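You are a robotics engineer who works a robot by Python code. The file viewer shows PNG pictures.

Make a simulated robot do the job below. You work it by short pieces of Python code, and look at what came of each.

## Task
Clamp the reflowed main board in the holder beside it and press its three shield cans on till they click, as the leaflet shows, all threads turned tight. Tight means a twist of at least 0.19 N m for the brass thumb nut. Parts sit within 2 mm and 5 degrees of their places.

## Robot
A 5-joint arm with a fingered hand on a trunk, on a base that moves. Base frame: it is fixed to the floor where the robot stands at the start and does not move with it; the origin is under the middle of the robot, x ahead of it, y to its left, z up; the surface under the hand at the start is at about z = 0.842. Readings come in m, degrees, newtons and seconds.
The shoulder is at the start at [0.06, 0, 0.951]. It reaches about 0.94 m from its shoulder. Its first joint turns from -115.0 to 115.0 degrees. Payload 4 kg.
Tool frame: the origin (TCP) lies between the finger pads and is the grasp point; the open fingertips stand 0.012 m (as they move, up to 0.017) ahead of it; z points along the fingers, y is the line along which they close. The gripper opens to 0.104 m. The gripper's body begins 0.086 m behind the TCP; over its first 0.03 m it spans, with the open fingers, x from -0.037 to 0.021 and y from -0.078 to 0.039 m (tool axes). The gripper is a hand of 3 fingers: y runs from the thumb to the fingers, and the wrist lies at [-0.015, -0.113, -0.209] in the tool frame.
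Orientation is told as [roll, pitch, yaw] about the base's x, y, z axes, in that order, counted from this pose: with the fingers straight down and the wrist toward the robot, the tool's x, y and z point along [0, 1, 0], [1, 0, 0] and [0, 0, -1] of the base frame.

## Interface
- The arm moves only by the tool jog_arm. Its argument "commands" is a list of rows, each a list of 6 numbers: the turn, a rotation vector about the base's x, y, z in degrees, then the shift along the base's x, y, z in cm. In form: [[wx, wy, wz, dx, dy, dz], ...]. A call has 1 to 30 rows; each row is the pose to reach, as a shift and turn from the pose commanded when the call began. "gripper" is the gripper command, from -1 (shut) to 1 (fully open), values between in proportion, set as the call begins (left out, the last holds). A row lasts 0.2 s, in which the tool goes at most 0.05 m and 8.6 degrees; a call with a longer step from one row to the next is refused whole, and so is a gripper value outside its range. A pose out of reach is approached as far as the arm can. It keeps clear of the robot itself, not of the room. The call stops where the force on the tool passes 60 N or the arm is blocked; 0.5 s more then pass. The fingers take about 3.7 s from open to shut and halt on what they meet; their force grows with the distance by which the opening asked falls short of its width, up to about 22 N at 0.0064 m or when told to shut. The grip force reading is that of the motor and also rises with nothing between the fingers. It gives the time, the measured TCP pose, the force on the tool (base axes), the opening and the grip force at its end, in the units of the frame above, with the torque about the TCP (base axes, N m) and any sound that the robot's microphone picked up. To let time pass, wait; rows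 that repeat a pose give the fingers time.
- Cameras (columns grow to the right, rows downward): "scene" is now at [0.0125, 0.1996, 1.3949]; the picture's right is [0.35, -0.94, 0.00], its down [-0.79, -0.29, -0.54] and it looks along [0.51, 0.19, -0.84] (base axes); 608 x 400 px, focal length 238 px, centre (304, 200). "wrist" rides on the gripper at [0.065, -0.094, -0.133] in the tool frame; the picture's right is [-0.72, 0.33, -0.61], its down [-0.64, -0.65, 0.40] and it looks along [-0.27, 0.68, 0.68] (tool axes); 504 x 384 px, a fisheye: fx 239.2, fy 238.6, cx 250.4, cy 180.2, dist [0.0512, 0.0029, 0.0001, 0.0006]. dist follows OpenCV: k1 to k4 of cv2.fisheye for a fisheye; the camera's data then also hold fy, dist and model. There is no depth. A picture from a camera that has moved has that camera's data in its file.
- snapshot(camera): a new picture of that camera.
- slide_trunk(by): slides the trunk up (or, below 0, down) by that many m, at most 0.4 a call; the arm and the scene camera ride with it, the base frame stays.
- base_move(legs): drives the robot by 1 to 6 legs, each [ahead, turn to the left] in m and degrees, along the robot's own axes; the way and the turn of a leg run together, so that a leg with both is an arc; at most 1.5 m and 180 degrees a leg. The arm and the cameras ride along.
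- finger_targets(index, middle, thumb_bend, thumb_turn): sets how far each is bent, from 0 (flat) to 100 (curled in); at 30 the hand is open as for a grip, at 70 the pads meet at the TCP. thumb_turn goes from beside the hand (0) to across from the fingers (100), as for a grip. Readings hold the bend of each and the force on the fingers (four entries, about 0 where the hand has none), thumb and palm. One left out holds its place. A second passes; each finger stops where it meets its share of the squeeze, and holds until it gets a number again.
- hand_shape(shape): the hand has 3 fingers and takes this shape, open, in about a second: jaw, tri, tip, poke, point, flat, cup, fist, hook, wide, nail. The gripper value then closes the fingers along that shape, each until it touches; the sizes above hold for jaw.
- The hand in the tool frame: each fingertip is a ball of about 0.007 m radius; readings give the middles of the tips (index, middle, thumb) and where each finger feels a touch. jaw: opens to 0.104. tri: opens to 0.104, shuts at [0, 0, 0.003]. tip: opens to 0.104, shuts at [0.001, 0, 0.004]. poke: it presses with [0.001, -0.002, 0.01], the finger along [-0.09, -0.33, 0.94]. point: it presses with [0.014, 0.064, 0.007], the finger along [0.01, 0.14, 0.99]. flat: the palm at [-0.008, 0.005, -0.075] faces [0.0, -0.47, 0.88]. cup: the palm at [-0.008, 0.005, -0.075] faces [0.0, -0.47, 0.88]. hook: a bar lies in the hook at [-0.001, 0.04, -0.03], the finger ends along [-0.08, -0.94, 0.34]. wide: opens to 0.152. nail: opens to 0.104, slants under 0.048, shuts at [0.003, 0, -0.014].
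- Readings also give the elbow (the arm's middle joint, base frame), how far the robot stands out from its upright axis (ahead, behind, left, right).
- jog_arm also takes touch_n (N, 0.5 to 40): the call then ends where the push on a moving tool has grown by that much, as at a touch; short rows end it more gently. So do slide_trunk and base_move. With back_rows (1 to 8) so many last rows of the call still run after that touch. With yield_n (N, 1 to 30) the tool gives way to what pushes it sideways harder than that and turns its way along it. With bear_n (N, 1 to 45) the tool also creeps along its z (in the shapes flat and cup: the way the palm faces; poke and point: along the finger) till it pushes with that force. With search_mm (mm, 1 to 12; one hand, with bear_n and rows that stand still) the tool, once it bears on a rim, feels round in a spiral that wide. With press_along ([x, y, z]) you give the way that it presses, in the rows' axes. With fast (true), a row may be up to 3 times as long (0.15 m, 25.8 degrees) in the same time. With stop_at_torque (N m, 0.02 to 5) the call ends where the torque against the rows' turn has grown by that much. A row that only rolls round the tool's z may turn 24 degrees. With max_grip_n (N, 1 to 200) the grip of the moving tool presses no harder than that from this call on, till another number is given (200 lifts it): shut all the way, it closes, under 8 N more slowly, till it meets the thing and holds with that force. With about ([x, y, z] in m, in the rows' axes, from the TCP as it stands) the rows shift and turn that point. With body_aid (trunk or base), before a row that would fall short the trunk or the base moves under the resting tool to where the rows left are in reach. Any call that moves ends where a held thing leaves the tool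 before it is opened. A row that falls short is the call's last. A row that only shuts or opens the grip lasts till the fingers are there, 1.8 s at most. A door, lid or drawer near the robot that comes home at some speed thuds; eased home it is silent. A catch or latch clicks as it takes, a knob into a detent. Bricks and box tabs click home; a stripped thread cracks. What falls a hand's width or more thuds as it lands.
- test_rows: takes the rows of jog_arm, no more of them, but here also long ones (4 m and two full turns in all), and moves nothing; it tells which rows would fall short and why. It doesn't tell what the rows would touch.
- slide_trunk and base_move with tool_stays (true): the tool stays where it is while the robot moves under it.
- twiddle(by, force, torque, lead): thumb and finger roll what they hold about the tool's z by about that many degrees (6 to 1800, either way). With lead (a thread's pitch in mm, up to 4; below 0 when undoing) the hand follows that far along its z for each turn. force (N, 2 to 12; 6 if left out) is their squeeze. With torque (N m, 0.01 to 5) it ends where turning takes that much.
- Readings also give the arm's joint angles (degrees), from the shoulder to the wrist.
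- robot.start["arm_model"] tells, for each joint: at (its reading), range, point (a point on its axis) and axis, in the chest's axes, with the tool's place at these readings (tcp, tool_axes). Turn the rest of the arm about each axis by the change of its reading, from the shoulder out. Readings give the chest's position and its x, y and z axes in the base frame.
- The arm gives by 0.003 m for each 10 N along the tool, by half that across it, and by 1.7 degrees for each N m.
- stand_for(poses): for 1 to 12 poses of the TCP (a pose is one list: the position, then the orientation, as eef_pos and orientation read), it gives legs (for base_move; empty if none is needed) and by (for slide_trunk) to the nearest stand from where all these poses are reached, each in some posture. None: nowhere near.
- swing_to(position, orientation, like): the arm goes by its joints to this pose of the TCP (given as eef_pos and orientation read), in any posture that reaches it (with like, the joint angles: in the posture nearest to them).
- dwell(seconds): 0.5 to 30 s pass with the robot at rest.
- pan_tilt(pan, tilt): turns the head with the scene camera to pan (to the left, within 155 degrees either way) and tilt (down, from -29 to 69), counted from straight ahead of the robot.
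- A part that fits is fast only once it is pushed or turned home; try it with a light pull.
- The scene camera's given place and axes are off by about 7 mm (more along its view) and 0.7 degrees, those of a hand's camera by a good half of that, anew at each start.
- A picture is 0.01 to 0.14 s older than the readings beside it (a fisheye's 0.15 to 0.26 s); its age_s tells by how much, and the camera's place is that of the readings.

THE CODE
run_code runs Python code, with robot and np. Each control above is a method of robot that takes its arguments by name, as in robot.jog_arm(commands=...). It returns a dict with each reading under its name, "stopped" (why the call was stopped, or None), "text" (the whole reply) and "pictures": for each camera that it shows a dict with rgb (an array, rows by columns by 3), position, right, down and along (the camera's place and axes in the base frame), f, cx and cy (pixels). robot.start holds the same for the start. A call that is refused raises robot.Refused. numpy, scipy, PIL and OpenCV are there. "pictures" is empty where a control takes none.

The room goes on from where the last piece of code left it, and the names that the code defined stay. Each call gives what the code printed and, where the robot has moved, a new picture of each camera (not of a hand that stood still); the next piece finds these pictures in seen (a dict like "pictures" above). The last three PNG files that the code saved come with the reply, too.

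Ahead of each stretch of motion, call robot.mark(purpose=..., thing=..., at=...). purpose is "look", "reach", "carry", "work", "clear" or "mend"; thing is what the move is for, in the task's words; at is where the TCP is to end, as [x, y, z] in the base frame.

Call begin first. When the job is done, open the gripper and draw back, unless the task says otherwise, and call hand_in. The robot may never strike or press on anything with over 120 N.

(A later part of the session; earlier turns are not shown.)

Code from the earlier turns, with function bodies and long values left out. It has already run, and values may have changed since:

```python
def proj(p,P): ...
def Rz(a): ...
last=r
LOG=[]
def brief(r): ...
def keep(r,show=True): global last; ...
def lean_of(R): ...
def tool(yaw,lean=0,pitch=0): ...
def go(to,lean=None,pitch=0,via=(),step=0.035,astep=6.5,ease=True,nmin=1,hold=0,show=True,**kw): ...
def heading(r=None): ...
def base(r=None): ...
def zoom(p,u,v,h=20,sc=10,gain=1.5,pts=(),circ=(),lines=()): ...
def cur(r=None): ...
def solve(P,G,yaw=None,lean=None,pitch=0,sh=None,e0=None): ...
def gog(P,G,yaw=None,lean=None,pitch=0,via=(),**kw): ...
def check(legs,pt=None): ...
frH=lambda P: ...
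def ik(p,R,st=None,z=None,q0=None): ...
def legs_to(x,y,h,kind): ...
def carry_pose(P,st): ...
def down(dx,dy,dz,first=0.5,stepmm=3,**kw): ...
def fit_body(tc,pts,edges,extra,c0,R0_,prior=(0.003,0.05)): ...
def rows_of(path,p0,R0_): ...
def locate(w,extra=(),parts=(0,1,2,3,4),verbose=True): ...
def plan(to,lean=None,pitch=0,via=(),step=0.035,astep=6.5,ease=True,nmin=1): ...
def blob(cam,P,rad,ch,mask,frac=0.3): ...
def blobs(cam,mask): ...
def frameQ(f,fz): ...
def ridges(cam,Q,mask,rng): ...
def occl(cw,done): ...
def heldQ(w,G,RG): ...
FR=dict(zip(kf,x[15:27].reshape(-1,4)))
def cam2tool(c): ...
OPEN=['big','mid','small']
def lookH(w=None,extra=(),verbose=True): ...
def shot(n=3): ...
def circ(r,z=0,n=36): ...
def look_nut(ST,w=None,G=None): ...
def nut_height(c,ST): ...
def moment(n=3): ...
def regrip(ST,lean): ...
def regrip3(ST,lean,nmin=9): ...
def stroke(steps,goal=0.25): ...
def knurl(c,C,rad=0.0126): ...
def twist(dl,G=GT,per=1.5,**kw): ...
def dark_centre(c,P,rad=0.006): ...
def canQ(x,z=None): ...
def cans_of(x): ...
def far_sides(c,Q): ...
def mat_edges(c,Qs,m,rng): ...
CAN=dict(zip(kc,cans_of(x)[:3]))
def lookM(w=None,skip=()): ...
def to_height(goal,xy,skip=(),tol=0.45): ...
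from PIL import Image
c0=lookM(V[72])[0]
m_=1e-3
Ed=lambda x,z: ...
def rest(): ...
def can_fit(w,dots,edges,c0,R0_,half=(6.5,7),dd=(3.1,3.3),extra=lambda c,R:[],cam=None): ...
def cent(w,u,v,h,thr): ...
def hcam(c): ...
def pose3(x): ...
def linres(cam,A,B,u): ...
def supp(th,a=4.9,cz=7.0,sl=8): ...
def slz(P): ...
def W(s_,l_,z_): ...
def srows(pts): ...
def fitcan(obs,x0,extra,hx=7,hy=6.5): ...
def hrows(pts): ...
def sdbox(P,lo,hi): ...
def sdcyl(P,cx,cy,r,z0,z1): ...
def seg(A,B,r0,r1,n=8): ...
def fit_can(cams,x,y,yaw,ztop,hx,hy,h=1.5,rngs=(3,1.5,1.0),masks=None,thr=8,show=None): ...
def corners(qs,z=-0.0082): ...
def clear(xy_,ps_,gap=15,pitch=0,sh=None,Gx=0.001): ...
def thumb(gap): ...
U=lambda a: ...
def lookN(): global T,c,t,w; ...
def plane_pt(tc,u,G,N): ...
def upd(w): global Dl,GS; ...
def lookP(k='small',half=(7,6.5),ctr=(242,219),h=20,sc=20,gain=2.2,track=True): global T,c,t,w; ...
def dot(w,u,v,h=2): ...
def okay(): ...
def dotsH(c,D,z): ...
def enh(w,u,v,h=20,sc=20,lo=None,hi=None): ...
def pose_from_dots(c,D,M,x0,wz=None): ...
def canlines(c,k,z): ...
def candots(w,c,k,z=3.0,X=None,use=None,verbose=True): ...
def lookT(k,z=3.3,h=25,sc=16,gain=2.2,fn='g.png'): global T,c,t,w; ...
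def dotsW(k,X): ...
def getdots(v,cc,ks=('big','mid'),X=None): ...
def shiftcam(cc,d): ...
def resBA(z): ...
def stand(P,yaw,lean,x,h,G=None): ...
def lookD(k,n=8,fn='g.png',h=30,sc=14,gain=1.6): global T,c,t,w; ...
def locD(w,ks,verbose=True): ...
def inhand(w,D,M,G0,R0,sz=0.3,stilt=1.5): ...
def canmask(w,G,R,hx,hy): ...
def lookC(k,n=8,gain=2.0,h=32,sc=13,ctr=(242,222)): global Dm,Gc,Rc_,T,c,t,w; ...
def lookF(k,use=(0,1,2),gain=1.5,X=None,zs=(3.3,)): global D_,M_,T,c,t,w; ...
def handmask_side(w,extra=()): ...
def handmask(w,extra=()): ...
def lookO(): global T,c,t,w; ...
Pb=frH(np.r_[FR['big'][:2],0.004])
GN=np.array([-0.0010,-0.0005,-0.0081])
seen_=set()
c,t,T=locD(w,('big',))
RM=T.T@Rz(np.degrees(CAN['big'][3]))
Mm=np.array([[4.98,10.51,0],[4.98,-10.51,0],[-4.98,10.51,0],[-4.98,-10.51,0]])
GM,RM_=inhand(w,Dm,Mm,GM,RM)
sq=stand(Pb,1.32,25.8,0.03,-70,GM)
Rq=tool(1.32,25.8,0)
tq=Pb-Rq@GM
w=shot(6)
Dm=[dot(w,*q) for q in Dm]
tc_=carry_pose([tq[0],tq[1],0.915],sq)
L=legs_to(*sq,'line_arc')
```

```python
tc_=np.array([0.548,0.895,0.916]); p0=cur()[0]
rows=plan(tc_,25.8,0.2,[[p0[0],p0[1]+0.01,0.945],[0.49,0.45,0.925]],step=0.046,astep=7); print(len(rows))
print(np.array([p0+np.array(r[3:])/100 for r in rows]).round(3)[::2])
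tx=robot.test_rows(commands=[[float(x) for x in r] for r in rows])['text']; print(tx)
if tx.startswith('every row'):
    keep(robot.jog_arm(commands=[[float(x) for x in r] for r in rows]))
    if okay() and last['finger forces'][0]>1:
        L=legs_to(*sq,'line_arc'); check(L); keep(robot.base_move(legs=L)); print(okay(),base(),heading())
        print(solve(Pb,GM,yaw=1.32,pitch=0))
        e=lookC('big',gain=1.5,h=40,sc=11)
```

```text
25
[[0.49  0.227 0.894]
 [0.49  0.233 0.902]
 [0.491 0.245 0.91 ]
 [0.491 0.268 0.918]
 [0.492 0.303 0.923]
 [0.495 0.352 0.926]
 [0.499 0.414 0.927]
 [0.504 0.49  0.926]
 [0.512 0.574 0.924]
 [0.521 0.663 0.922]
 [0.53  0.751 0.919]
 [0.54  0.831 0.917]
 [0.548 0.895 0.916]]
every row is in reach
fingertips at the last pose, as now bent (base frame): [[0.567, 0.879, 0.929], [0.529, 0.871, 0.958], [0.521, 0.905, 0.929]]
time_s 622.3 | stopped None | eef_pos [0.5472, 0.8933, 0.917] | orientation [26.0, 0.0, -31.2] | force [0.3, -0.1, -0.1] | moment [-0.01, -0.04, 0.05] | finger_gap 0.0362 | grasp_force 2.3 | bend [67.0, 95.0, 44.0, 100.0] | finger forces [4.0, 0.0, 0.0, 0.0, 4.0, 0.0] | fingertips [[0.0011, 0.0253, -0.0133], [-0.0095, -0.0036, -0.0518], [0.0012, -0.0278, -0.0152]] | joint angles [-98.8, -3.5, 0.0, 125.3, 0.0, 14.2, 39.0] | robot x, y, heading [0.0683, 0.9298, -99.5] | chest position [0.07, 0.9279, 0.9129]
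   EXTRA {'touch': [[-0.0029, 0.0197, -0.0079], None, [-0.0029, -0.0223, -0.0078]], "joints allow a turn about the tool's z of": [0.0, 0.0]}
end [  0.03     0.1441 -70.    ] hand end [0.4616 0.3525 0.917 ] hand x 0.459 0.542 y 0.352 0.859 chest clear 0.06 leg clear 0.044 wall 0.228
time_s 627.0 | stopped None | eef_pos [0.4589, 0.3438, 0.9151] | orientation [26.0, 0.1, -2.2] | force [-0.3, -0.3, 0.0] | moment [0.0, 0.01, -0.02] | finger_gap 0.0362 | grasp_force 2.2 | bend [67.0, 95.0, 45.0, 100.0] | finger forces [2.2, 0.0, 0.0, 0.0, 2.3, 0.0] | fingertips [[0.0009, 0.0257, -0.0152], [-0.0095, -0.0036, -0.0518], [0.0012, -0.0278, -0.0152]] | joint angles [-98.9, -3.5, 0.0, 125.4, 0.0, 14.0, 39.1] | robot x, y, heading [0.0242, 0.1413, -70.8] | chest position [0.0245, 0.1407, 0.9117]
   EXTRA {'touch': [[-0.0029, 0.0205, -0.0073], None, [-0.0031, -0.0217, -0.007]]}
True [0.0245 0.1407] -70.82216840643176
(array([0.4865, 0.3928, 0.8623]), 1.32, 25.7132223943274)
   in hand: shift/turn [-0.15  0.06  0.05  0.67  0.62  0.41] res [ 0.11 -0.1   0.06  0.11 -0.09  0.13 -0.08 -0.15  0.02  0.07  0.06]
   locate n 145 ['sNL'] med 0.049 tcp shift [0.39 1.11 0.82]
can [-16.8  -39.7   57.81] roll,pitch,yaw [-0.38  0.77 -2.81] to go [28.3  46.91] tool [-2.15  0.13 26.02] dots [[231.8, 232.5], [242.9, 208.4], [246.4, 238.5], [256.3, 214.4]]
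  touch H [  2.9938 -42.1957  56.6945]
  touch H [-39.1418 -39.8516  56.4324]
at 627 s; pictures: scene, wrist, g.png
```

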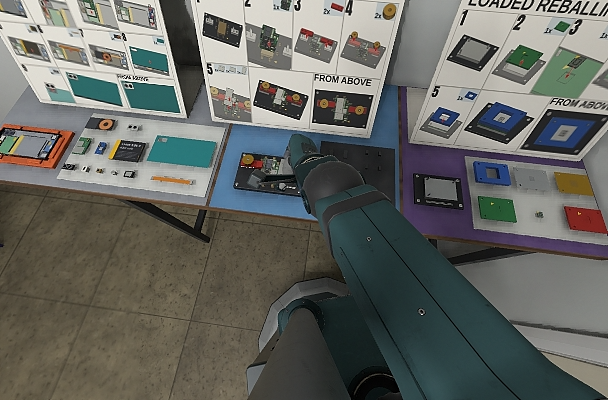

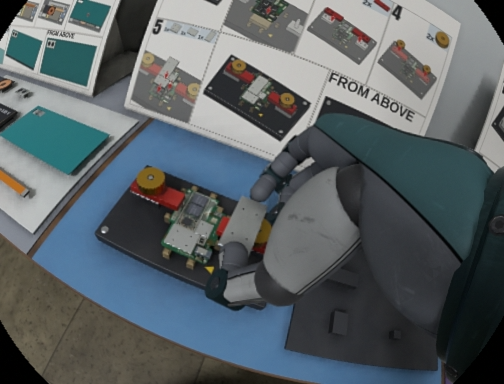

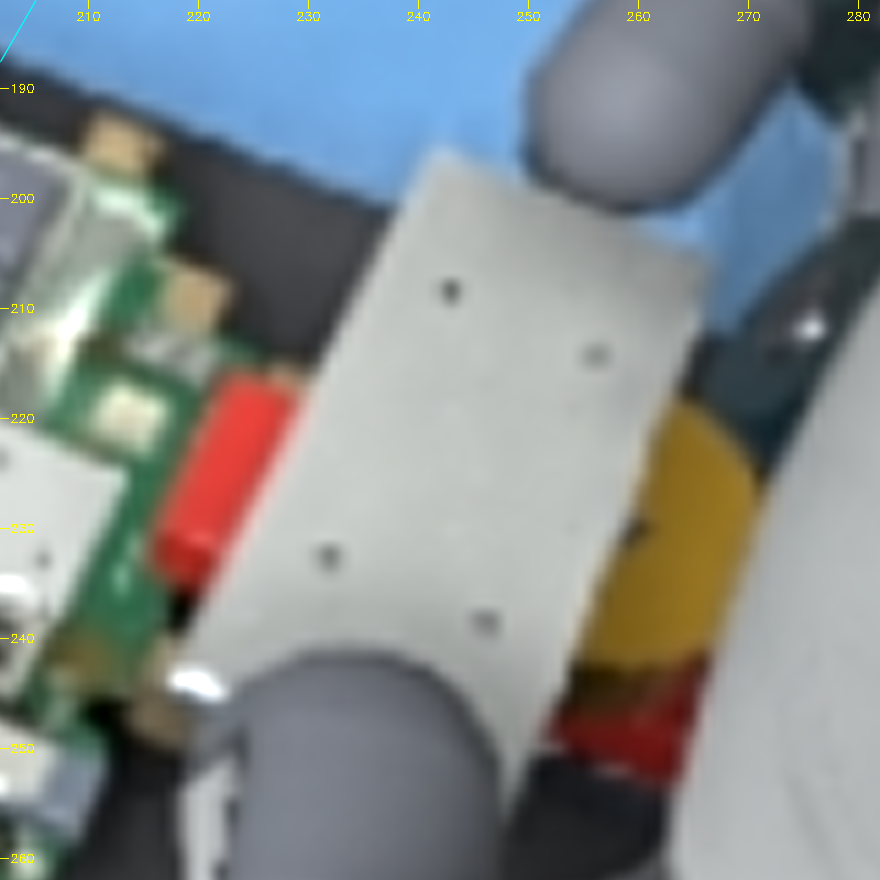

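```python
err=t-cur()[0]; err[2]=-0.0004; err[1]=0.0014
GM=Gc.copy()
Pt=frH(np.r_[FR['big'][:2],0.009])-err
tt,_,l=solve(Pt,GM,yaw=1.1,pitch=0.3); off=tt-Pt
rows=plan(tt,l,0.3,[Pt+off+[0,0,0.045],Pt+off+[0,0,0.02]],nmin=8)
tx=robot.test_rows(commands=[[float(x) for x in r] for r in rows])['text']; print(tx)
if tx.startswith('every row'):
    keep(robot.jog_arm(commands=[[float(x) for x in r] for r in rows+[rows[-1]]*3]))
    print(okay()); e=lookC('big',gain=1.6,h=40,sc=11)
```

```text
every row is in reach
fingertips at the last pose, as now bent (base frame): [[0.512, 0.387, 0.881], [0.483, 0.361, 0.91], [0.46, 0.385, 0.882]]
time_s 629.6 | stopped None | eef_pos [0.4875, 0.3917, 0.8676] | orientation [25.8, 0.4, 1.0] | force [-0.4, 0.5, -0.6] | moment [-0.02, 0.0, 0.0] | finger_gap 0.0363 | grasp_force 1.4 | bend [67.0, 96.0, 44.0, 100.0] | finger forces [2.7, 0.0, 0.1, 0.1, 2.7, 0.1] | fingertips [[0.0009, 0.0257, -0.0152], [-0.0095, -0.0036, -0.0518], [0.0012, -0.0278, -0.0152]] | joint angles [-102.0, 8.4, 0.0, 120.1, 0.0, 7.9, 38.9] | robot x, y, heading [0.0242, 0.1413, -70.8] | chest position [0.0245, 0.1408, 0.9117]
   EXTRA {'mean force': [-0.04, -0.04, 0.06], 'touch': [[-0.0025, 0.0208, -0.0076], None, [-0.0021, -0.022, -0.0071]], "joints allow a turn about the tool's z of": [0.0, 0.0]}
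True
   in hand: shift/turn [ 0.06  0.41  0.03 -1.68  0.96 -0.09] res [-0.03 -0.15  0.06  0.08  0.08  0.12 -0.11 -0.04  0.02 -0.17  0.1 ]
   locate n 96 ['sNL', 'sNR'] med 0.047 tcp shift [0.61 1.75 0.17]
can [11.13  7.54  9.48] roll,pitch,yaw [-0.99 -1.37 -0.13] to go [ 0.36 -0.33] tool [ 1.01  0.34 25.76] dots [[231.4, 233.2], [242.9, 208.5], [245.6, 239.2], [256.4, 214.4]]
  touch H [31.745   6.3007  8.7046]
  touch H [-11.0549   6.9451   8.6832]
at 630 s; pictures: scene, wrist, g.png
```

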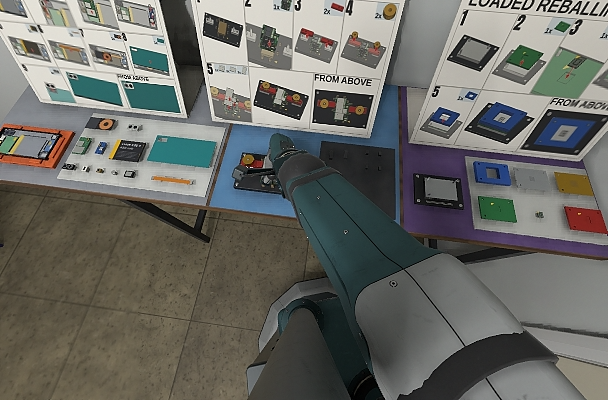

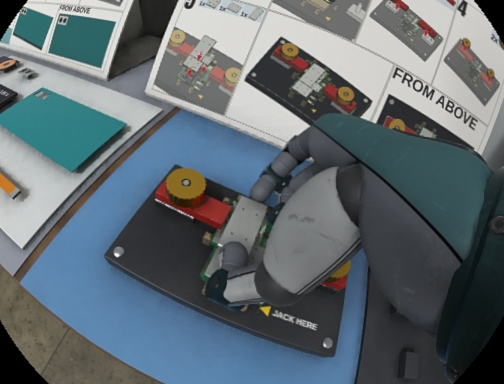

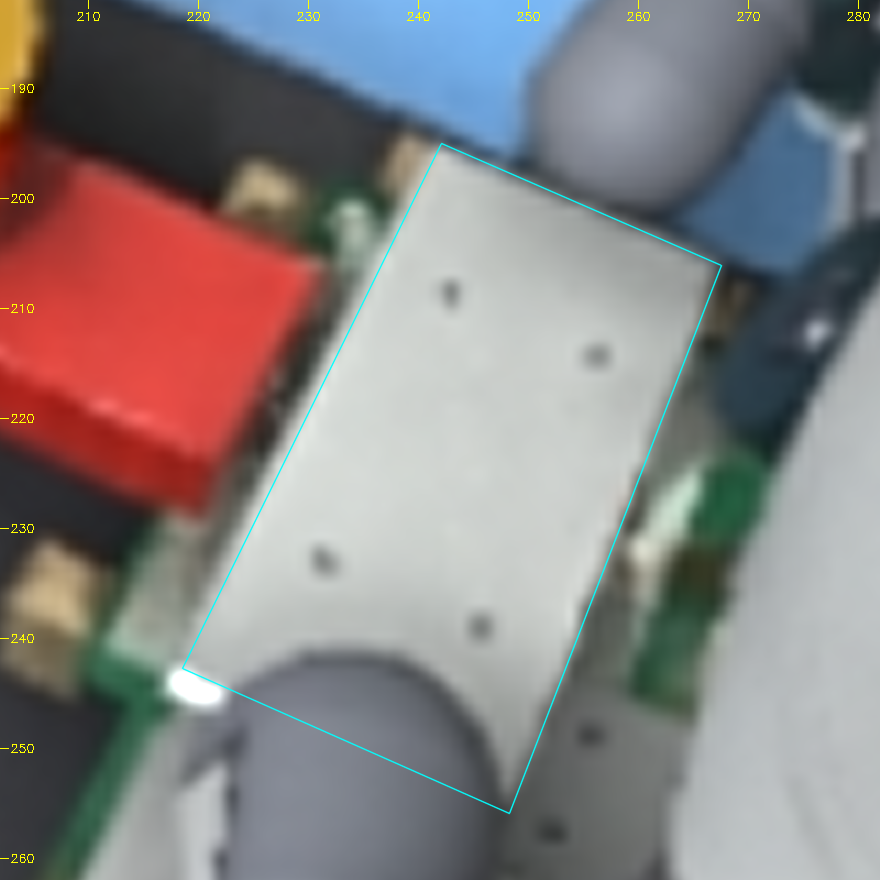

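```python
down(0.6,-0.33,5.5,first=1.5,stepmm=0.8,touch_n=1.2)
rest(); brief(last); e=lookC('big',gain=1.6,h=40,sc=11)
```

```text
time_s 631.1 | stopped None | eef_pos [0.487, 0.3923, 0.8618] | orientation [25.8, 0.4, 1.0] | force [0.2, -1.1, 0.0] | moment [-0.02, -0.01, -0.02] | finger_gap 0.0363 | grasp_force 2.1 | bend [67.0, 95.0, 44.0, 100.0] | finger forces [2.7, 0.1, 0.0, 0.1, 2.7, 0.0] | fingertips [[0.0009, 0.0257, -0.0152], [-0.0095, -0.0036, -0.0518], [0.0012, -0.0278, -0.0152]] | joint angles [-101.9, 9.1, 0.0, 120.3, 0.0, 6.9, 38.9] | robot x, y, heading [0.0242, 0.1413, -70.8] | chest position [0.0246, 0.1409, 0.9117]
   EXTRA {'touch': [[-0.003, 0.0205, -0.0083], None, [-0.0029, -0.0218, -0.0066]], "joints allow a turn about the tool's z of": [0.0, 0.0]}
time_s 631.6 | stopped None | eef_pos [0.4869, 0.3923, 0.8618] | orientation [25.8, 0.4, 1.0] | force [0.2, -0.6, -0.9] | moment [-0.03, -0.01, -0.01] | finger_gap 0.0363 | grasp_force 2.0 | bend [67.0, 95.0, 44.0, 100.0] | finger forces [2.8, 0.0, 0.1, 0.1, 2.6, 0.1] | fingertips [[0.0009, 0.0257, -0.0152], [-0.0095, -0.0036, -0.0518], [0.0012, -0.0278, -0.0152]] | joint angles [-101.9, 9.1, 0.0, 120.4, 0.0, 7.0, 38.9] | robot x, y, heading [0.0242, 0.1413, -70.8] | chest position [0.0245, 0.1408, 0.9117]
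   EXTRA {'mean force': [-0.26, 0.16, 0.24], 'touch': [[-0.0027, 0.0202, -0.0084], None, [-0.0025, -0.0221, -0.0066]]}
   in hand: shift/turn [ 0.1   0.08 -0.05 -0.18  0.76 -0.44] res [-0.13 -0.15  0.09  0.07  0.15  0.17 -0.11 -0.09 -0.02 -0.02  0.08]
   locate n 100 ['sNL', 'sNR'] med 0.051 tcp shift [ 0.6   1.63 -0.03]
can [12.34  7.51  3.29] roll,pitch,yaw [-0.77  0.   -0.52] to go [-0.84 -0.29] tool [ 0.98  0.22 25.79] dots [[231.6, 232.6], [243.0, 208.4], [245.6, 238.6], [256.4, 214.4]]
  touch H [32.023   5.6932  3.2687]
  touch H [-10.2806   6.743    1.8999]
at 632 s; pictures: scene, wrist, g.png
```

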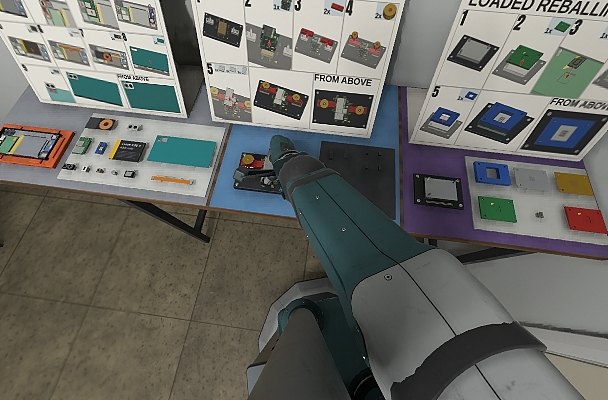

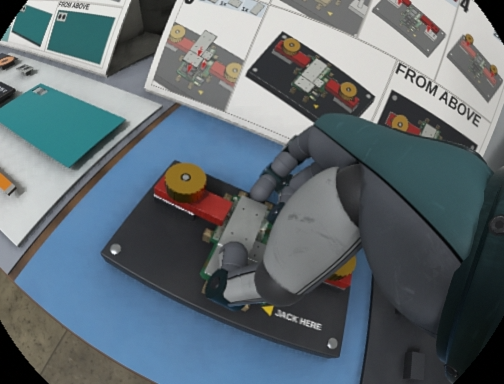

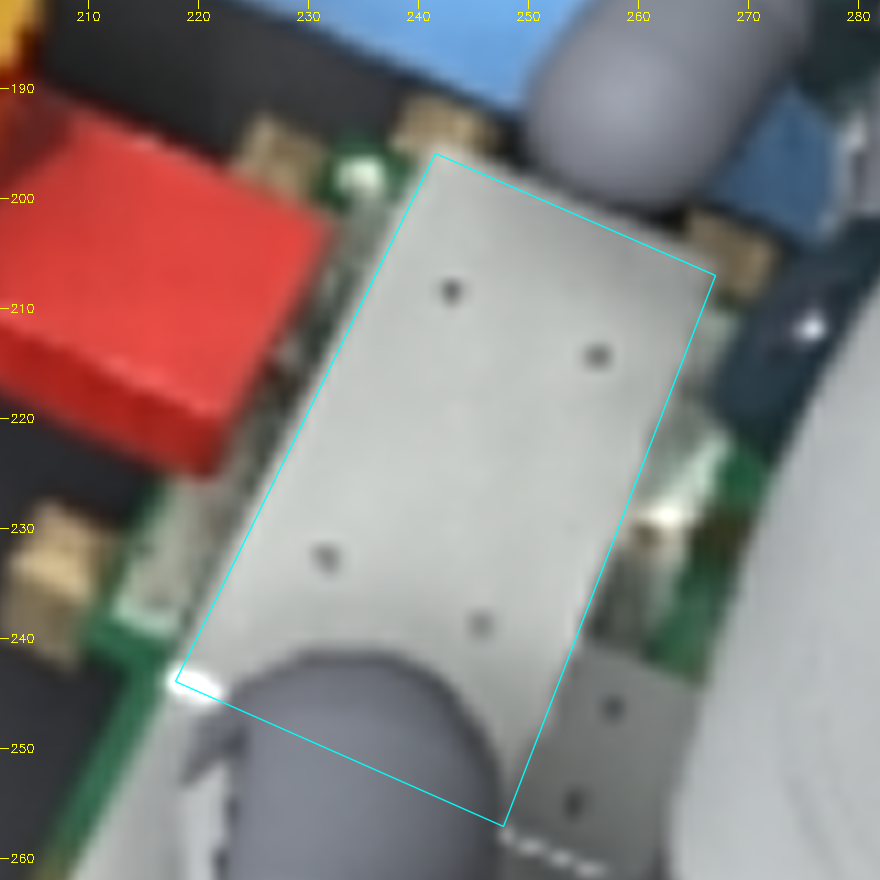

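```python
p,R=cur(); y0,pi0,l0=lean_of(R)
gog(p+R@GM+np.array([0.0,-0.25,-0.8])*m_,GM,yaw=y0+0.7,pitch=pi0,nmin=2,hold=3)
e=lookC('big',gain=1.6,h=40,sc=11)
```

```text
time_s 632.7 | stopped None | eef_pos [0.487, 0.3921, 0.8614] | orientation [24.8, 0.4, 1.9] | force [0.2, 0.8, -0.9] | moment [-0.02, 0.01, 0.01] | finger_gap 0.0363 | grasp_force 2.2 | bend [67.0, 95.0, 44.0, 100.0] | finger forces [2.7, 0.0, 0.0, 0.0, 2.7, 0.1] | fingertips [[0.0009, 0.0257, -0.0152], [-0.0095, -0.0036, -0.0518], [0.0012, -0.0278, -0.0152]] | joint angles [-101.9, 9.2, 0.0, 120.0, 0.0, 7.5, 37.8] | robot x, y, heading [0.0242, 0.1413, -70.8] | chest position [0.0245, 0.1408, 0.9117]
   EXTRA {'mean force': [-0.2, 0.02, -0.24], 'touch': [[-0.0035, 0.02, -0.0083], None, [-0.003, -0.0216, -0.0067]], "joints allow a turn about the tool's z of": [0.0, 0.0]}
   G at [0.4878 0.3873 0.868 ] yaw,pitch,lean [ 1.83  0.31 24.85]
   in hand: shift/turn [ 0.09  0.09 -0.02 -0.17  0.75 -0.3 ] res [-0.12 -0.13  0.13  0.07  0.14  0.14 -0.15 -0.09 -0.01 -0.02  0.08]
   locate n 99 ['sNL', 'sNR'] med 0.048 tcp shift [ 0.5   1.42 -0.43]
can [12.41  7.47  2.9 ] roll,pitch,yaw [-1.63 -0.02  0.45] to go [-0.91 -0.25] tool [ 1.81  0.19 24.91] dots [[231.7, 232.6], [242.9, 208.4], [245.7, 238.6], [256.4, 214.4]]
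  touch H [31.9369  5.257   2.4769]
  touch H [-9.6778  5.8676  1.3735]
at 633 s; pictures: scene, wrist, g.png
```

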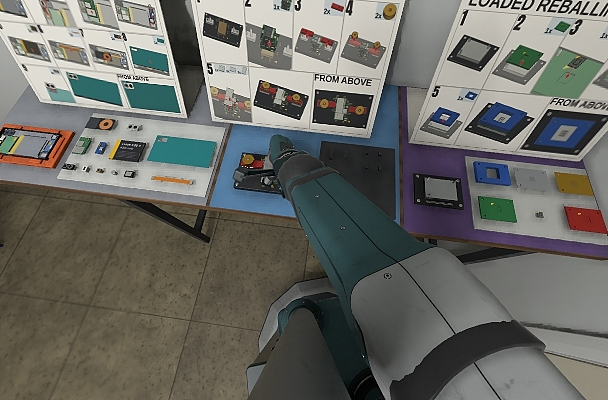

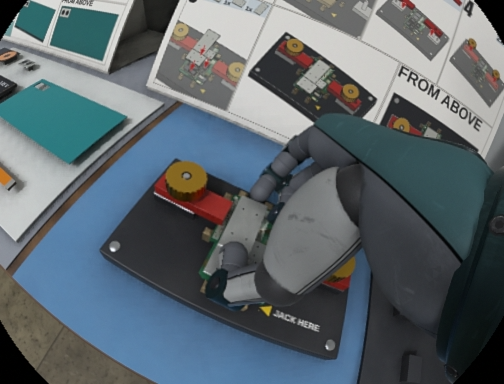

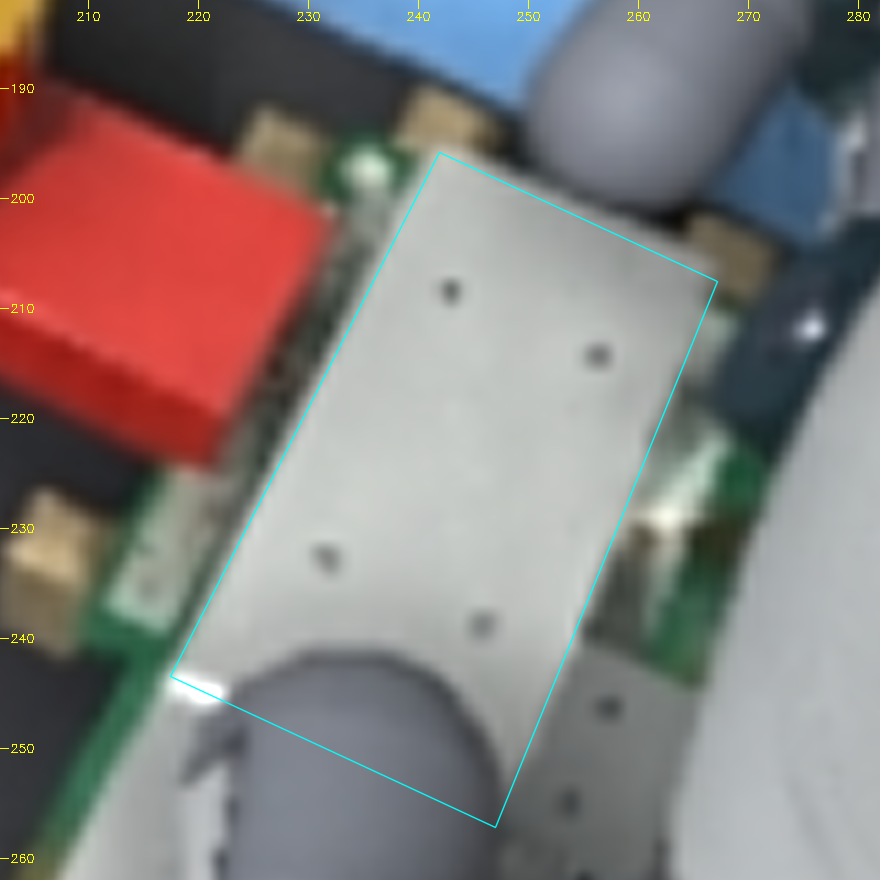

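```python
keep(robot.jog_arm(commands=[[0,0,0,0.0,-0.025,-0.05]]+[[0,0,0,0.0,-0.025,-0.10]]*4))
e=lookC('big',gain=1.6,h=40,sc=11)
for zz in(3.3,4,4.5): candots(w,c,'big',zz,X=np.array([12,7.3,0.4]))
print(dotsH(c,[dot(w,257.4,246),dot(w,253.8,254.6)],2.4),'nominal small',(-2.61+3.49,-9.47+3.24),(-2.61-3.49))
```

```text
time_s 634.2 | stopped None | eef_pos [0.4873, 0.3925, 0.8608] | orientation [24.8, 0.3, 1.8] | force [-0.3, -0.8, 2.9] | moment [-0.02, 0.11, 0.05] | finger_gap 0.0362 | grasp_force 2.0 | bend [67.0, 96.0, 45.0, 100.0] | finger forces [3.9, 0.1, 0.0, 0.0, 6.1, 0.0] | fingertips [[0.0021, 0.025, -0.0142], [-0.0093, -0.0035, -0.0534], [0.0012, -0.0278, -0.0152]] | joint angles [-102.0, 9.2, 0.0, 120.0, 0.0, 7.6, 37.8] | robot x, y, heading [0.0242, 0.1413, -70.8] | chest position [0.0244, 0.1407, 0.9117]
   EXTRA {'mean force': [0.46, -0.7, 2.65], 'touch': [[-0.0029, 0.0199, -0.0074], None, [-0.003, -0.0253, -0.0069]], "joints allow a turn about the tool's z of": [0.0, 0.0]}
   in hand: shift/turn [0.03 0.05 0.11 0.33 0.7  0.26] res [ 0.18 -0.06  0.09  0.11 -0.16  0.08 -0.12 -0.13  0.06  0.03  0.07]
   locate n 96 ['sNL', 'sNR'] med 0.048 tcp shift [ 0.52  0.96 -0.38]
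can [11.96  7.24  2.84] roll,pitch,yaw [-1.62  0.58  1.01] to go [-0.46 -0.03] tool [ 1.83  0.28 24.87] dots [[231.7, 232.5], [242.9, 208.3], [246.4, 238.5], [256.4, 214.3]]
  touch H [31.3354  6.0202  1.6776]
  touch H [-13.8644   5.5665   1.4018]
big z 3.3 pose [11.67  7.24  1.17] off [0.18 0.03] res [ 0.13 -0.14 -0.12 -0.17  0.18 -0.02 -0.19  0.3 ]
big z 4 pose [11.23  7.25  1.16] off [-0.27  0.04] res [ 0.13 -0.22 -0.06 -0.22  0.12  0.02 -0.18  0.38]
big z 4.5 pose [10.92  7.25  1.16] off [-0.58  0.04] res [ 0.13 -0.28 -0.01 -0.26  0.07  0.05 -0.17  0.43]
[array([ 0.8308, -6.2352,  2.4   ]), array([-6.0704, -6.1571,  2.4   ])] nominal small (0.8800000000000003, -6.23) -6.1
at 634 s; pictures: scene, wrist, g.png
```

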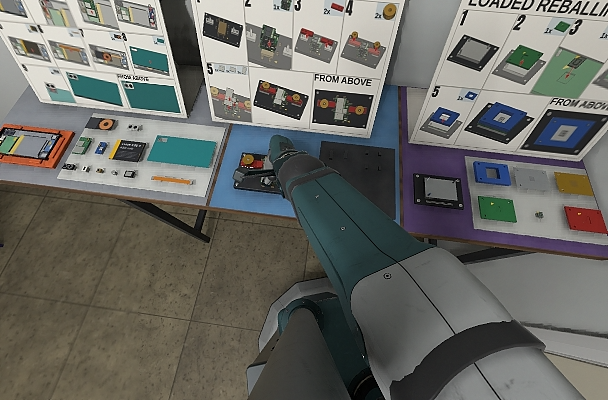

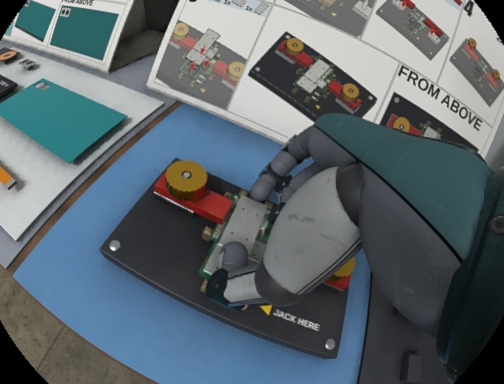

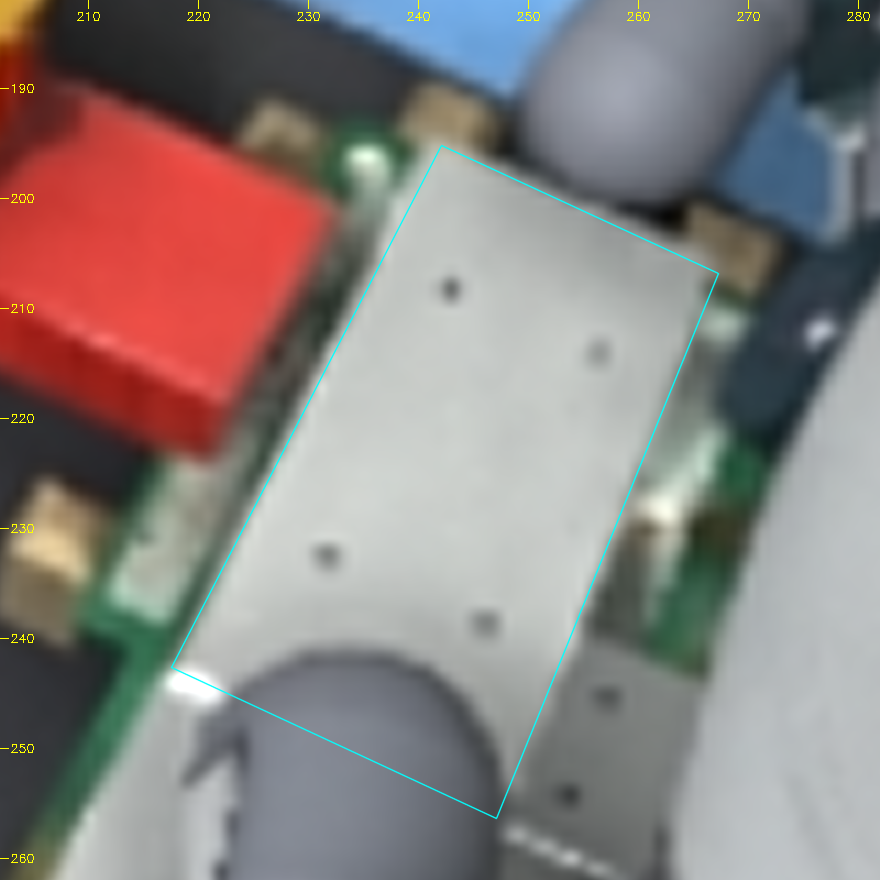

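```python
robot.mark(purpose='clear',thing='big shield can',at=[0.4873,0.3925,0.89])
keep(robot.jog_arm(commands=[[0,0,0,0,0,0.03]]*3,gripper=43/52-1))
X=lookF('big',use=(0,1,2,3),X=np.array([11.6,7.2,0.6]))
```

```text
time_s 635.7 | stopped None | eef_pos [0.4876, 0.3925, 0.8609] | orientation [24.8, 0.3, 1.8] | force [1.8, -0.1, 3.7] | moment [0.02, 0.11, 0.02] | finger_gap 0.0438 | grasp_force 0.0 | bend [63.0, 97.0, 39.0, 100.0] | finger forces [0.0, 0.0, 0.1, 0.0, 3.5, 0.0] | fingertips [[0.0011, 0.0269, -0.014], [-0.0093, -0.0035, -0.0534], [0.0008, -0.0305, -0.015]] | joint angles [-101.9, 9.2, 0.0, 120.0, 0.0, 7.6, 37.8] | robot x, y, heading [0.0242, 0.1413, -70.8] | chest position [0.0245, 0.1407, 0.9117]
   EXTRA {'mean force': [1.73, -0.55, 3.12], 'touch': [None, None, [-0.0025, -0.0257, -0.006]], "joints allow a turn about the tool's z of": [0.0, 0.0]}
   locate n 98 ['sNL', 'sNR'] med 0.05 tcp shift [ 0.43  1.27 -0.2 ]
G at [12.39  7.12  2.94] [ 1.77  0.26 24.88]
big z 3.3 pose [11.35  7.48 -0.82] off [-0.14  0.27] res [-0.09 -0.54  0.43 -0.13 -0.39  0.27  0.1   0.28]
[[242.85, 209.47], [255.41, 215.34], [230.88, 232.49], [244.54, 239.33]]
6dof [11.35  7.48  3.29  0.23  2.26 -0.8 ]
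  touch H [-13.9055   6.3296   0.9996]
at 636 s; pictures: scene, wrist, g.png
```

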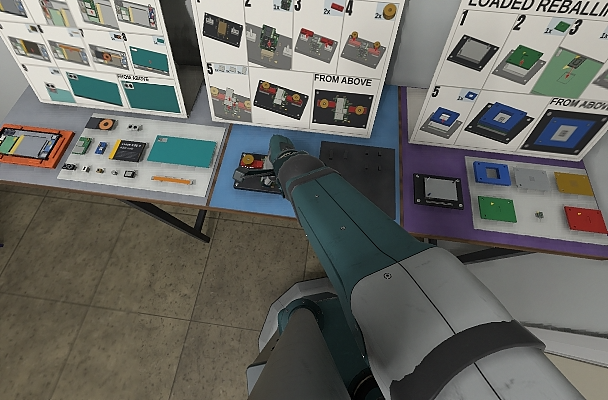

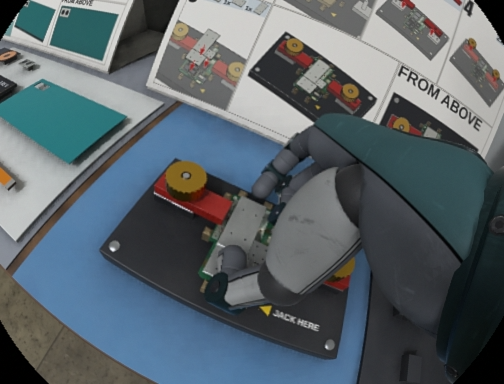

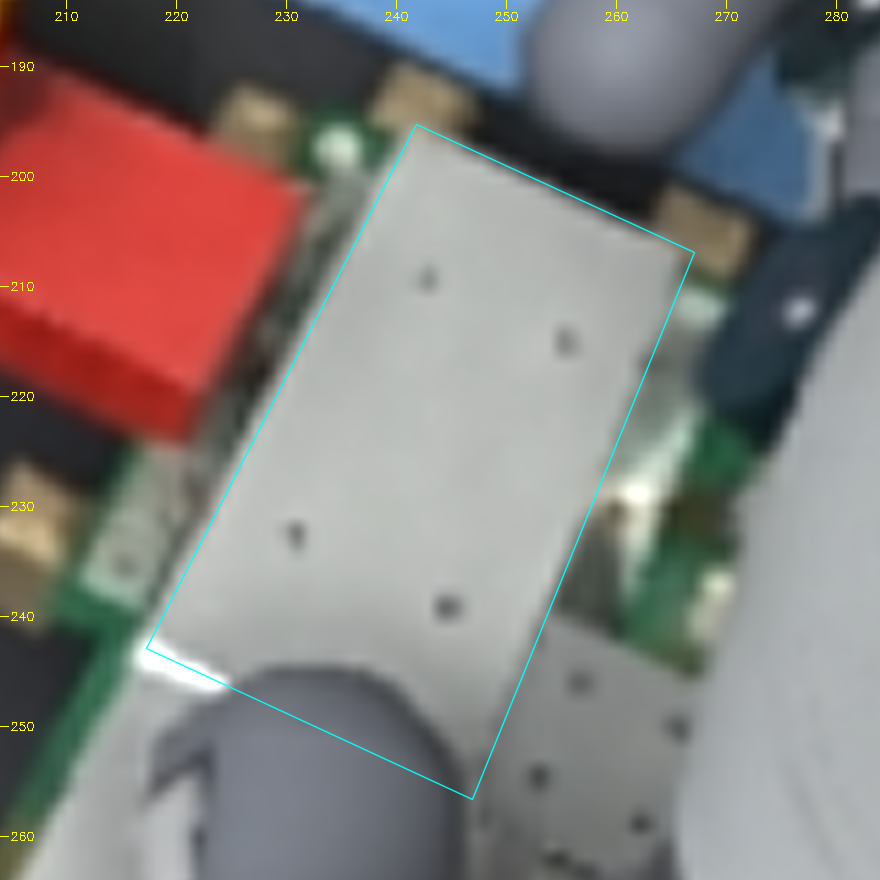

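```python
p,R=cur()
go([p[0],p[1]-0.006,0.891],lean=7,pitch=1.0,via=[[p[0]+0.0015,p[1],0.882]],nmin=6,hold=0,max_grip_n=200)
OPEN.remove('big')
robot.mark(purpose='work',thing='big shield can (press it on)',at=[0.486,0.386,0.877])
keep(robot.hand_shape(shape='poke'))
w=shot(8); c,t,T=lookH(w)
u=proj(c,frH(np.r_[FR['big'][:2],0.003]))
Image.fromarray(zoom(w,*np.ravel(u).round().astype(int),36,12,1.5,lines=[canlines(c,'big',3.3)])).save('g.png')
w0=dict(LOG[-2]['pictures']['wrist']); w0['r']=LOG[-2]; c0,_,_=lookH(w0); candots(w0,c0,'big',3.3)
u=proj(c0,frH(np.r_[FR['big'][:2],0.003]))
Image.fromarray(zoom(w0,*np.ravel(u).round().astype(int),36,12,1.5,lines=[canlines(c0,'big',3.3)])).save('a.png')
```

```text
time_s 637.2 | stopped None | eef_pos [0.4857, 0.3852, 0.8902] | orientation [7.1, 0.7, 22.3] | force [-0.2, 1.1, 0.5] | moment [-0.01, 0.03, 0.01] | finger_gap 0.0432 | grasp_force 0.2 | bend [62.0, 93.0, 40.0, 100.0] | finger forces [0.0, 0.0, 0.0, 0.0, 0.0, 0.0] | fingertips [[0.0003, 0.0292, -0.0135], [-0.0085, -0.0047, -0.0467], [0.0008, -0.0305, -0.015]] | joint angles [-102.6, 9.2, 0.0, 110.6, 0.0, 23.3, 11.9] | robot x, y, heading [0.0242, 0.1413, -70.8] | chest position [0.0245, 0.1408, 0.9117]
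   EXTRA {"joints allow a turn about the tool's z of": [0.0, 0.0]}
time_s 638.8 | stopped None | eef_pos [0.4856, 0.3854, 0.89] | orientation [7.1, 0.7, 22.2] | force [0.7, 0.1, 0.0] | moment [0.01, -0.02, -0.01] | finger_gap 0.0002 | grasp_force 0.1 | bend [69.0, 89.0, 100.0, 95.0] | finger forces [0.0, 0.0, 0.0, 0.1, 0.0, 0.0] | fingertips [[0.0022, 0.0048, 0.0042], [-0.0089, -0.0026, -0.041], [0.01, 0.0014, -0.0377]] | joint angles [-102.6, 9.2, 0.0, 110.6, 0.0, 23.3, 12.0] | robot x, y, heading [0.0242, 0.1413, -70.8] | chest position [0.0245, 0.1408, 0.9117]
   locate n 91 ['sNL', 'sNR'] med 0.03 tcp shift [ 0.42  0.99 -0.58]
Traceback (most recent call last):
  File "code243", line 9, in <module>
    w0=dict(LOG[-2]['pictures']['wrist']); w0['r']=LOG[-2]; c0,_,_=lookH(w0); candots(w0,c0,'big',3.3)
            ~~~~~~~~~~~~~~~~~~~^^^^^^^^^
KeyError: 'wrist'
at 639 s; pictures: scene, wrist, g.png
```

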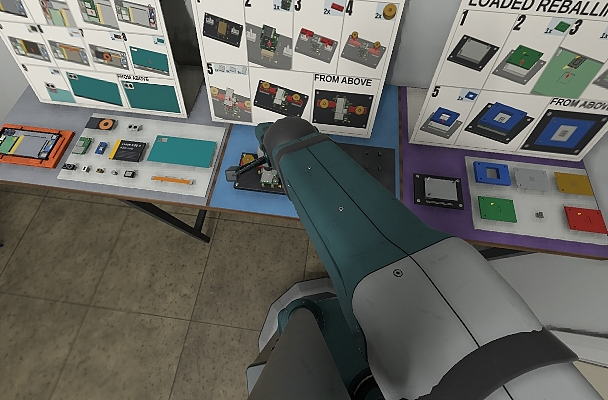

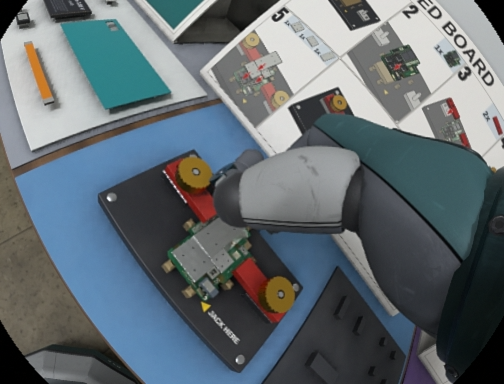

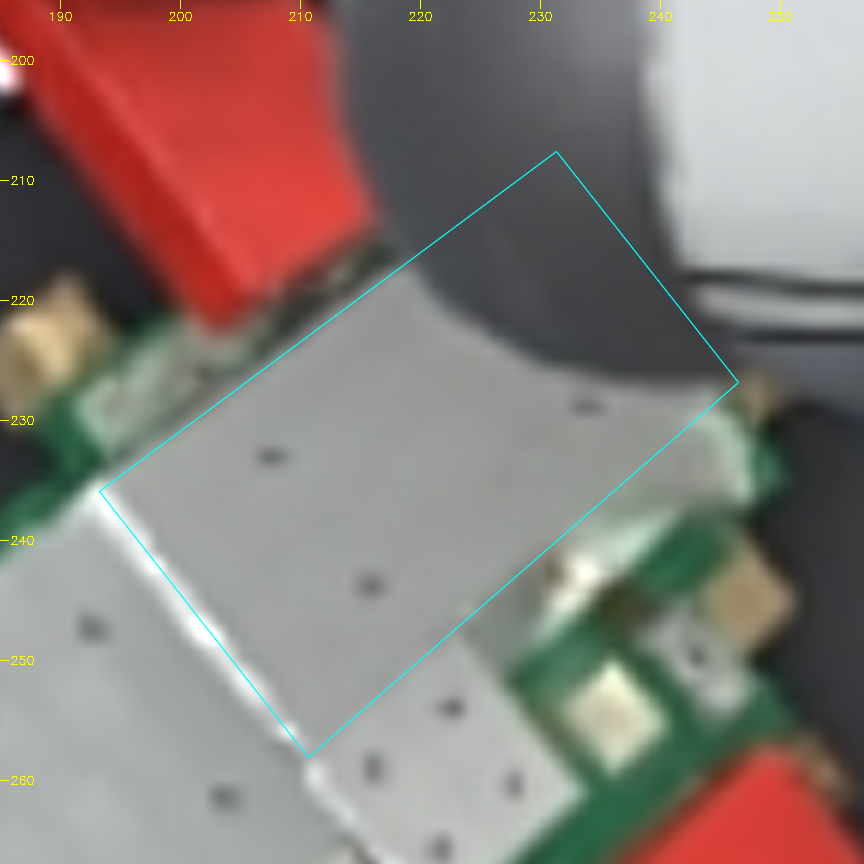

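```python
X,D_,M_=candots(w,c,'big',3.3,use=(1,2,3)); print(dotsH(c,D_,3.3)); candots(w,c,'small',2.4); candots(w,c,'mid',2.4)
err=t-cur()[0]; wpre,cpre=w,c
GP=np.array([0.0022,0.002,0.0033])
if np.abs(X[:2]-FR['big'][:2]*1e3).max()<0.7 and abs(X[2])<2:
    Pt=frH(np.array([11.5,6.6,3.4+6-1.0])*m_)-err
    gog(Pt,GP,lean=6.9,pitch=1.2,via=[Pt+[0,0,0.010],Pt+[0,0,0.005],Pt+[0,0,0.003]],nmin=8,hold=1,touch_n=1.5)
    rest(); brief(last); lookT('big',h=36,sc=12,gain=1.8)
    u=np.ravel(proj(c,frH(np.array([1.0,12.3,3.3])*m_))); print(dotsH(c,[dot(w,*u)],3.3),'nominal',(11.5-10.51,7.21+4.98))
```

```text
big z 3.3 pose [11.34  7.68 -0.13] off [-0.16  0.47] res [ 0.35 -0.15 -0.24  0.04 -0.06  0.09]
[array([21.4914,  2.7637,  3.3   ]), array([ 1.0171, 12.5999,  3.3   ]), array([0.8995, 2.7464, 3.3   ])]
small z 2.4 pose [-2.75 -9.31 -0.7 ] off [-0.14  0.16] res [-0.07 -0.39  0.22  0.02 -0.06 -0.13 -0.08  0.49]
mid z 2.4 pose [-19.65   4.67   0.41] off [-0.07  0.27] res [ 0.07 -0.28  0.43  0.   -0.26  0.14 -0.21  0.12]
time_s 641.1 | stopped stopped in row 9: the force on the tool changed by as much as was asked; the commanded pose now lies on the row's line, as far along as the tool got | eef_pos [0.4879, 0.384, 0.8784] | orientation [6.9, 1.5, 22.3] | force [-0.8, 0.2, 1.6] | moment [0.03, -0.05, 0.02] | finger_gap 0.0002 | grasp_force 0.0 | bend [72.0, 93.0, 100.0, 100.0] | finger forces [1.1, 0.1, 0.0, 0.0, 0.0, 0.0] | fingertips [[0.0015, -0.0014, 0.0027], [-0.009, -0.0035, -0.0468], [0.0058, -0.0038, -0.0407]] | joint angles [-102.5, 10.4, 0.0, 110.9, 0.0, 22.5, 11.7] | robot x, y, heading [0.0242, 0.1413, -70.8] | chest position [0.0244, 0.1408, 0.9117]
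   EXTRA {'touch': [[0.0051, 0.002, 0.0114], None, None], "joints allow a turn about the tool's z of": [0.0, 0.0], 'stopped in row 9': "the force on the tool changed by as much as was asked; the commanded pose now lies on the row's line, as far along as the tool got"}
   G at [0.488  0.387  0.8747] yaw,pitch,lean [22.33  1.39  6.91]
time_s 641.6 | stopped None | eef_pos [0.4877, 0.384, 0.8786] | orientation [6.9, 1.5, 22.3] | force [0.1, -0.8, 1.1] | moment [0.03, 0.02, 0.01] | finger_gap 0.0002 | grasp_force 0.0 | bend [71.0, 93.0, 100.0, 100.0] | finger forces [1.1, 0.0, 0.0, 0.0, 0.1, 0.1] | fingertips [[0.0025, 0.0002, 0.003], [-0.009, -0.0035, -0.0468], [0.0058, -0.0038, -0.0407]] | joint angles [-102.5, 10.4, 0.0, 110.9, 0.0, 22.5, 11.7] | robot x, y, heading [0.0242, 0.1413, -70.8] | chest position [0.0244, 0.1408, 0.9117]
   EXTRA {'mean force': [-0.5, 0.01, 0.89], 'touch': [[0.005, 0.0042, 0.0101], None, None]}
   locate n 94 ['sNL', 'sNR'] med 0.049 tcp shift [ 0.2   1.26 -0.28]
tip H [10.6007  6.5449 10.3613]
  touch H [12.9737 11.0481  3.5239]
[array([ 1.7048, 12.6181,  3.3   ])] nominal (0.9900000000000002, 12.190000000000001)
at 642 s; pictures: scene, wrist, g.png
```

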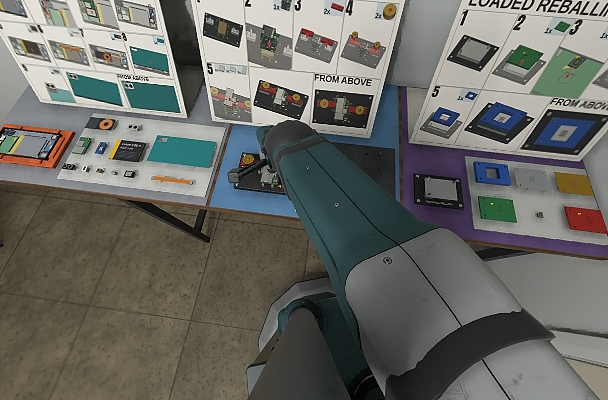

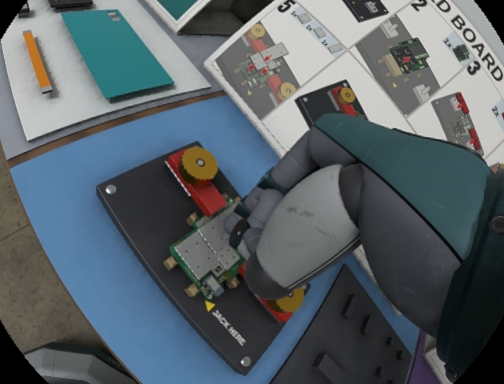

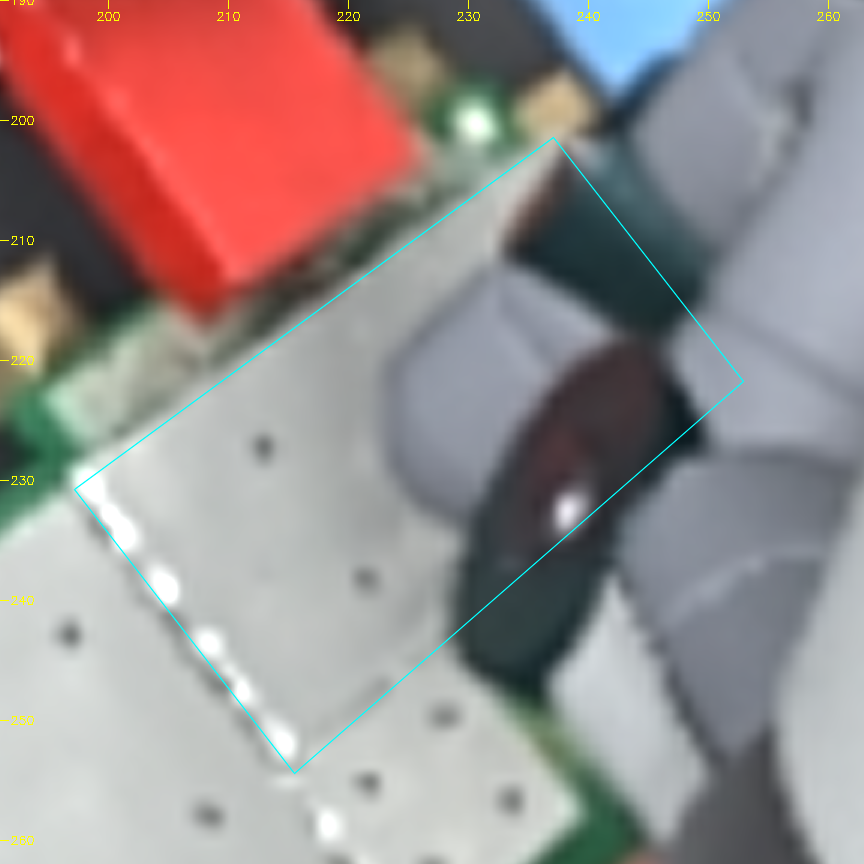

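```python
candots(w,c,'big',3.3,use=(2,3),X=np.array([12,7.5,0.])); candots(w,c,'small',2.4); candots(w,c,'mid',2.4)
keep(robot.jog_arm(commands=[[0,0,0,-0.04,-0.05,0]]*5,bear_n=12,press_along=[0,0,-1]))
lookT('big',z=2.4,h=36,sc=12,gain=1.8)
candots(w,c,'big',2.4,use=(2,3)); candots(w,c,'small',2.4); candots(w,c,'mid',2.4)
```

```text
big z 3.3 pose [12.23  7.84  0.2 ] off [0.73 0.63] res [-0.14 -0.19  0.15  0.18]
small z 2.4 pose [-2.63 -9.14 -0.56] off [-0.02  0.33] res [ 0.21 -0.27  0.08  0.07 -0.49 -0.05  0.22  0.25]
mid z 2.4 pose [-19.52   4.64  -0.55] off [0.07 0.23] res [ 0.09 -0.2   0.1   0.04 -0.24 -0.05  0.08  0.2 ]
time_s 643.1 | stopped None | eef_pos [0.4884, 0.3849, 0.8773] | orientation [7.0, 0.9, 22.3] | force [0.8, 1.3, 13.6] | moment [0.07, -0.06, 0.0] | finger_gap 0.0002 | grasp_force 0.0 | bend [71.0, 93.0, 100.0, 100.0] | finger forces [12.8, 0.0, 0.1, 0.0, 0.0, 0.0] | fingertips [[0.0015, -0.0003, 0.003], [-0.009, -0.0035, -0.0468], [0.0058, -0.0038, -0.0407]] | joint angles [-102.4, 10.5, 0.0, 111.3, 0.0, 21.5, 11.8] | robot x, y, heading [0.0242, 0.1413, -70.8] | chest position [0.024, 0.1405, 0.9118]
   EXTRA {'mean force': [1.0, 0.26, 10.0], 'touch': [[0.0034, 0.0021, 0.0096], None, None], "joints allow a turn about the tool's z of": [0.0, 0.0], 'heard': 'snap'}
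   locate n 96 ['sNL', 'sNR'] med 0.005 tcp shift [ 0.03  1.37 -1.22]
tip H [11.3447  5.6097  7.9513]
  touch H [12.5285  8.9575  1.6014]
big z 2.4 pose [11.61  7.51 -0.06] off [0.11 0.29] res [-0.13 -0.17  0.14  0.17]
small z 2.4 pose [-2.68 -9.21 -1.59] off [-0.07  0.26] res [ 0.23 -0.03  0.12 -0.13 -0.42 -0.06  0.09  0.21]
mid z 2.4 pose [-19.63   4.58   0.16] off [-0.04  0.18] res [ 0.01 -0.26  0.39  0.14 -0.35 -0.   -0.01  0.1 ]
at 643 s; pictures: scene, wrist, g.png
```

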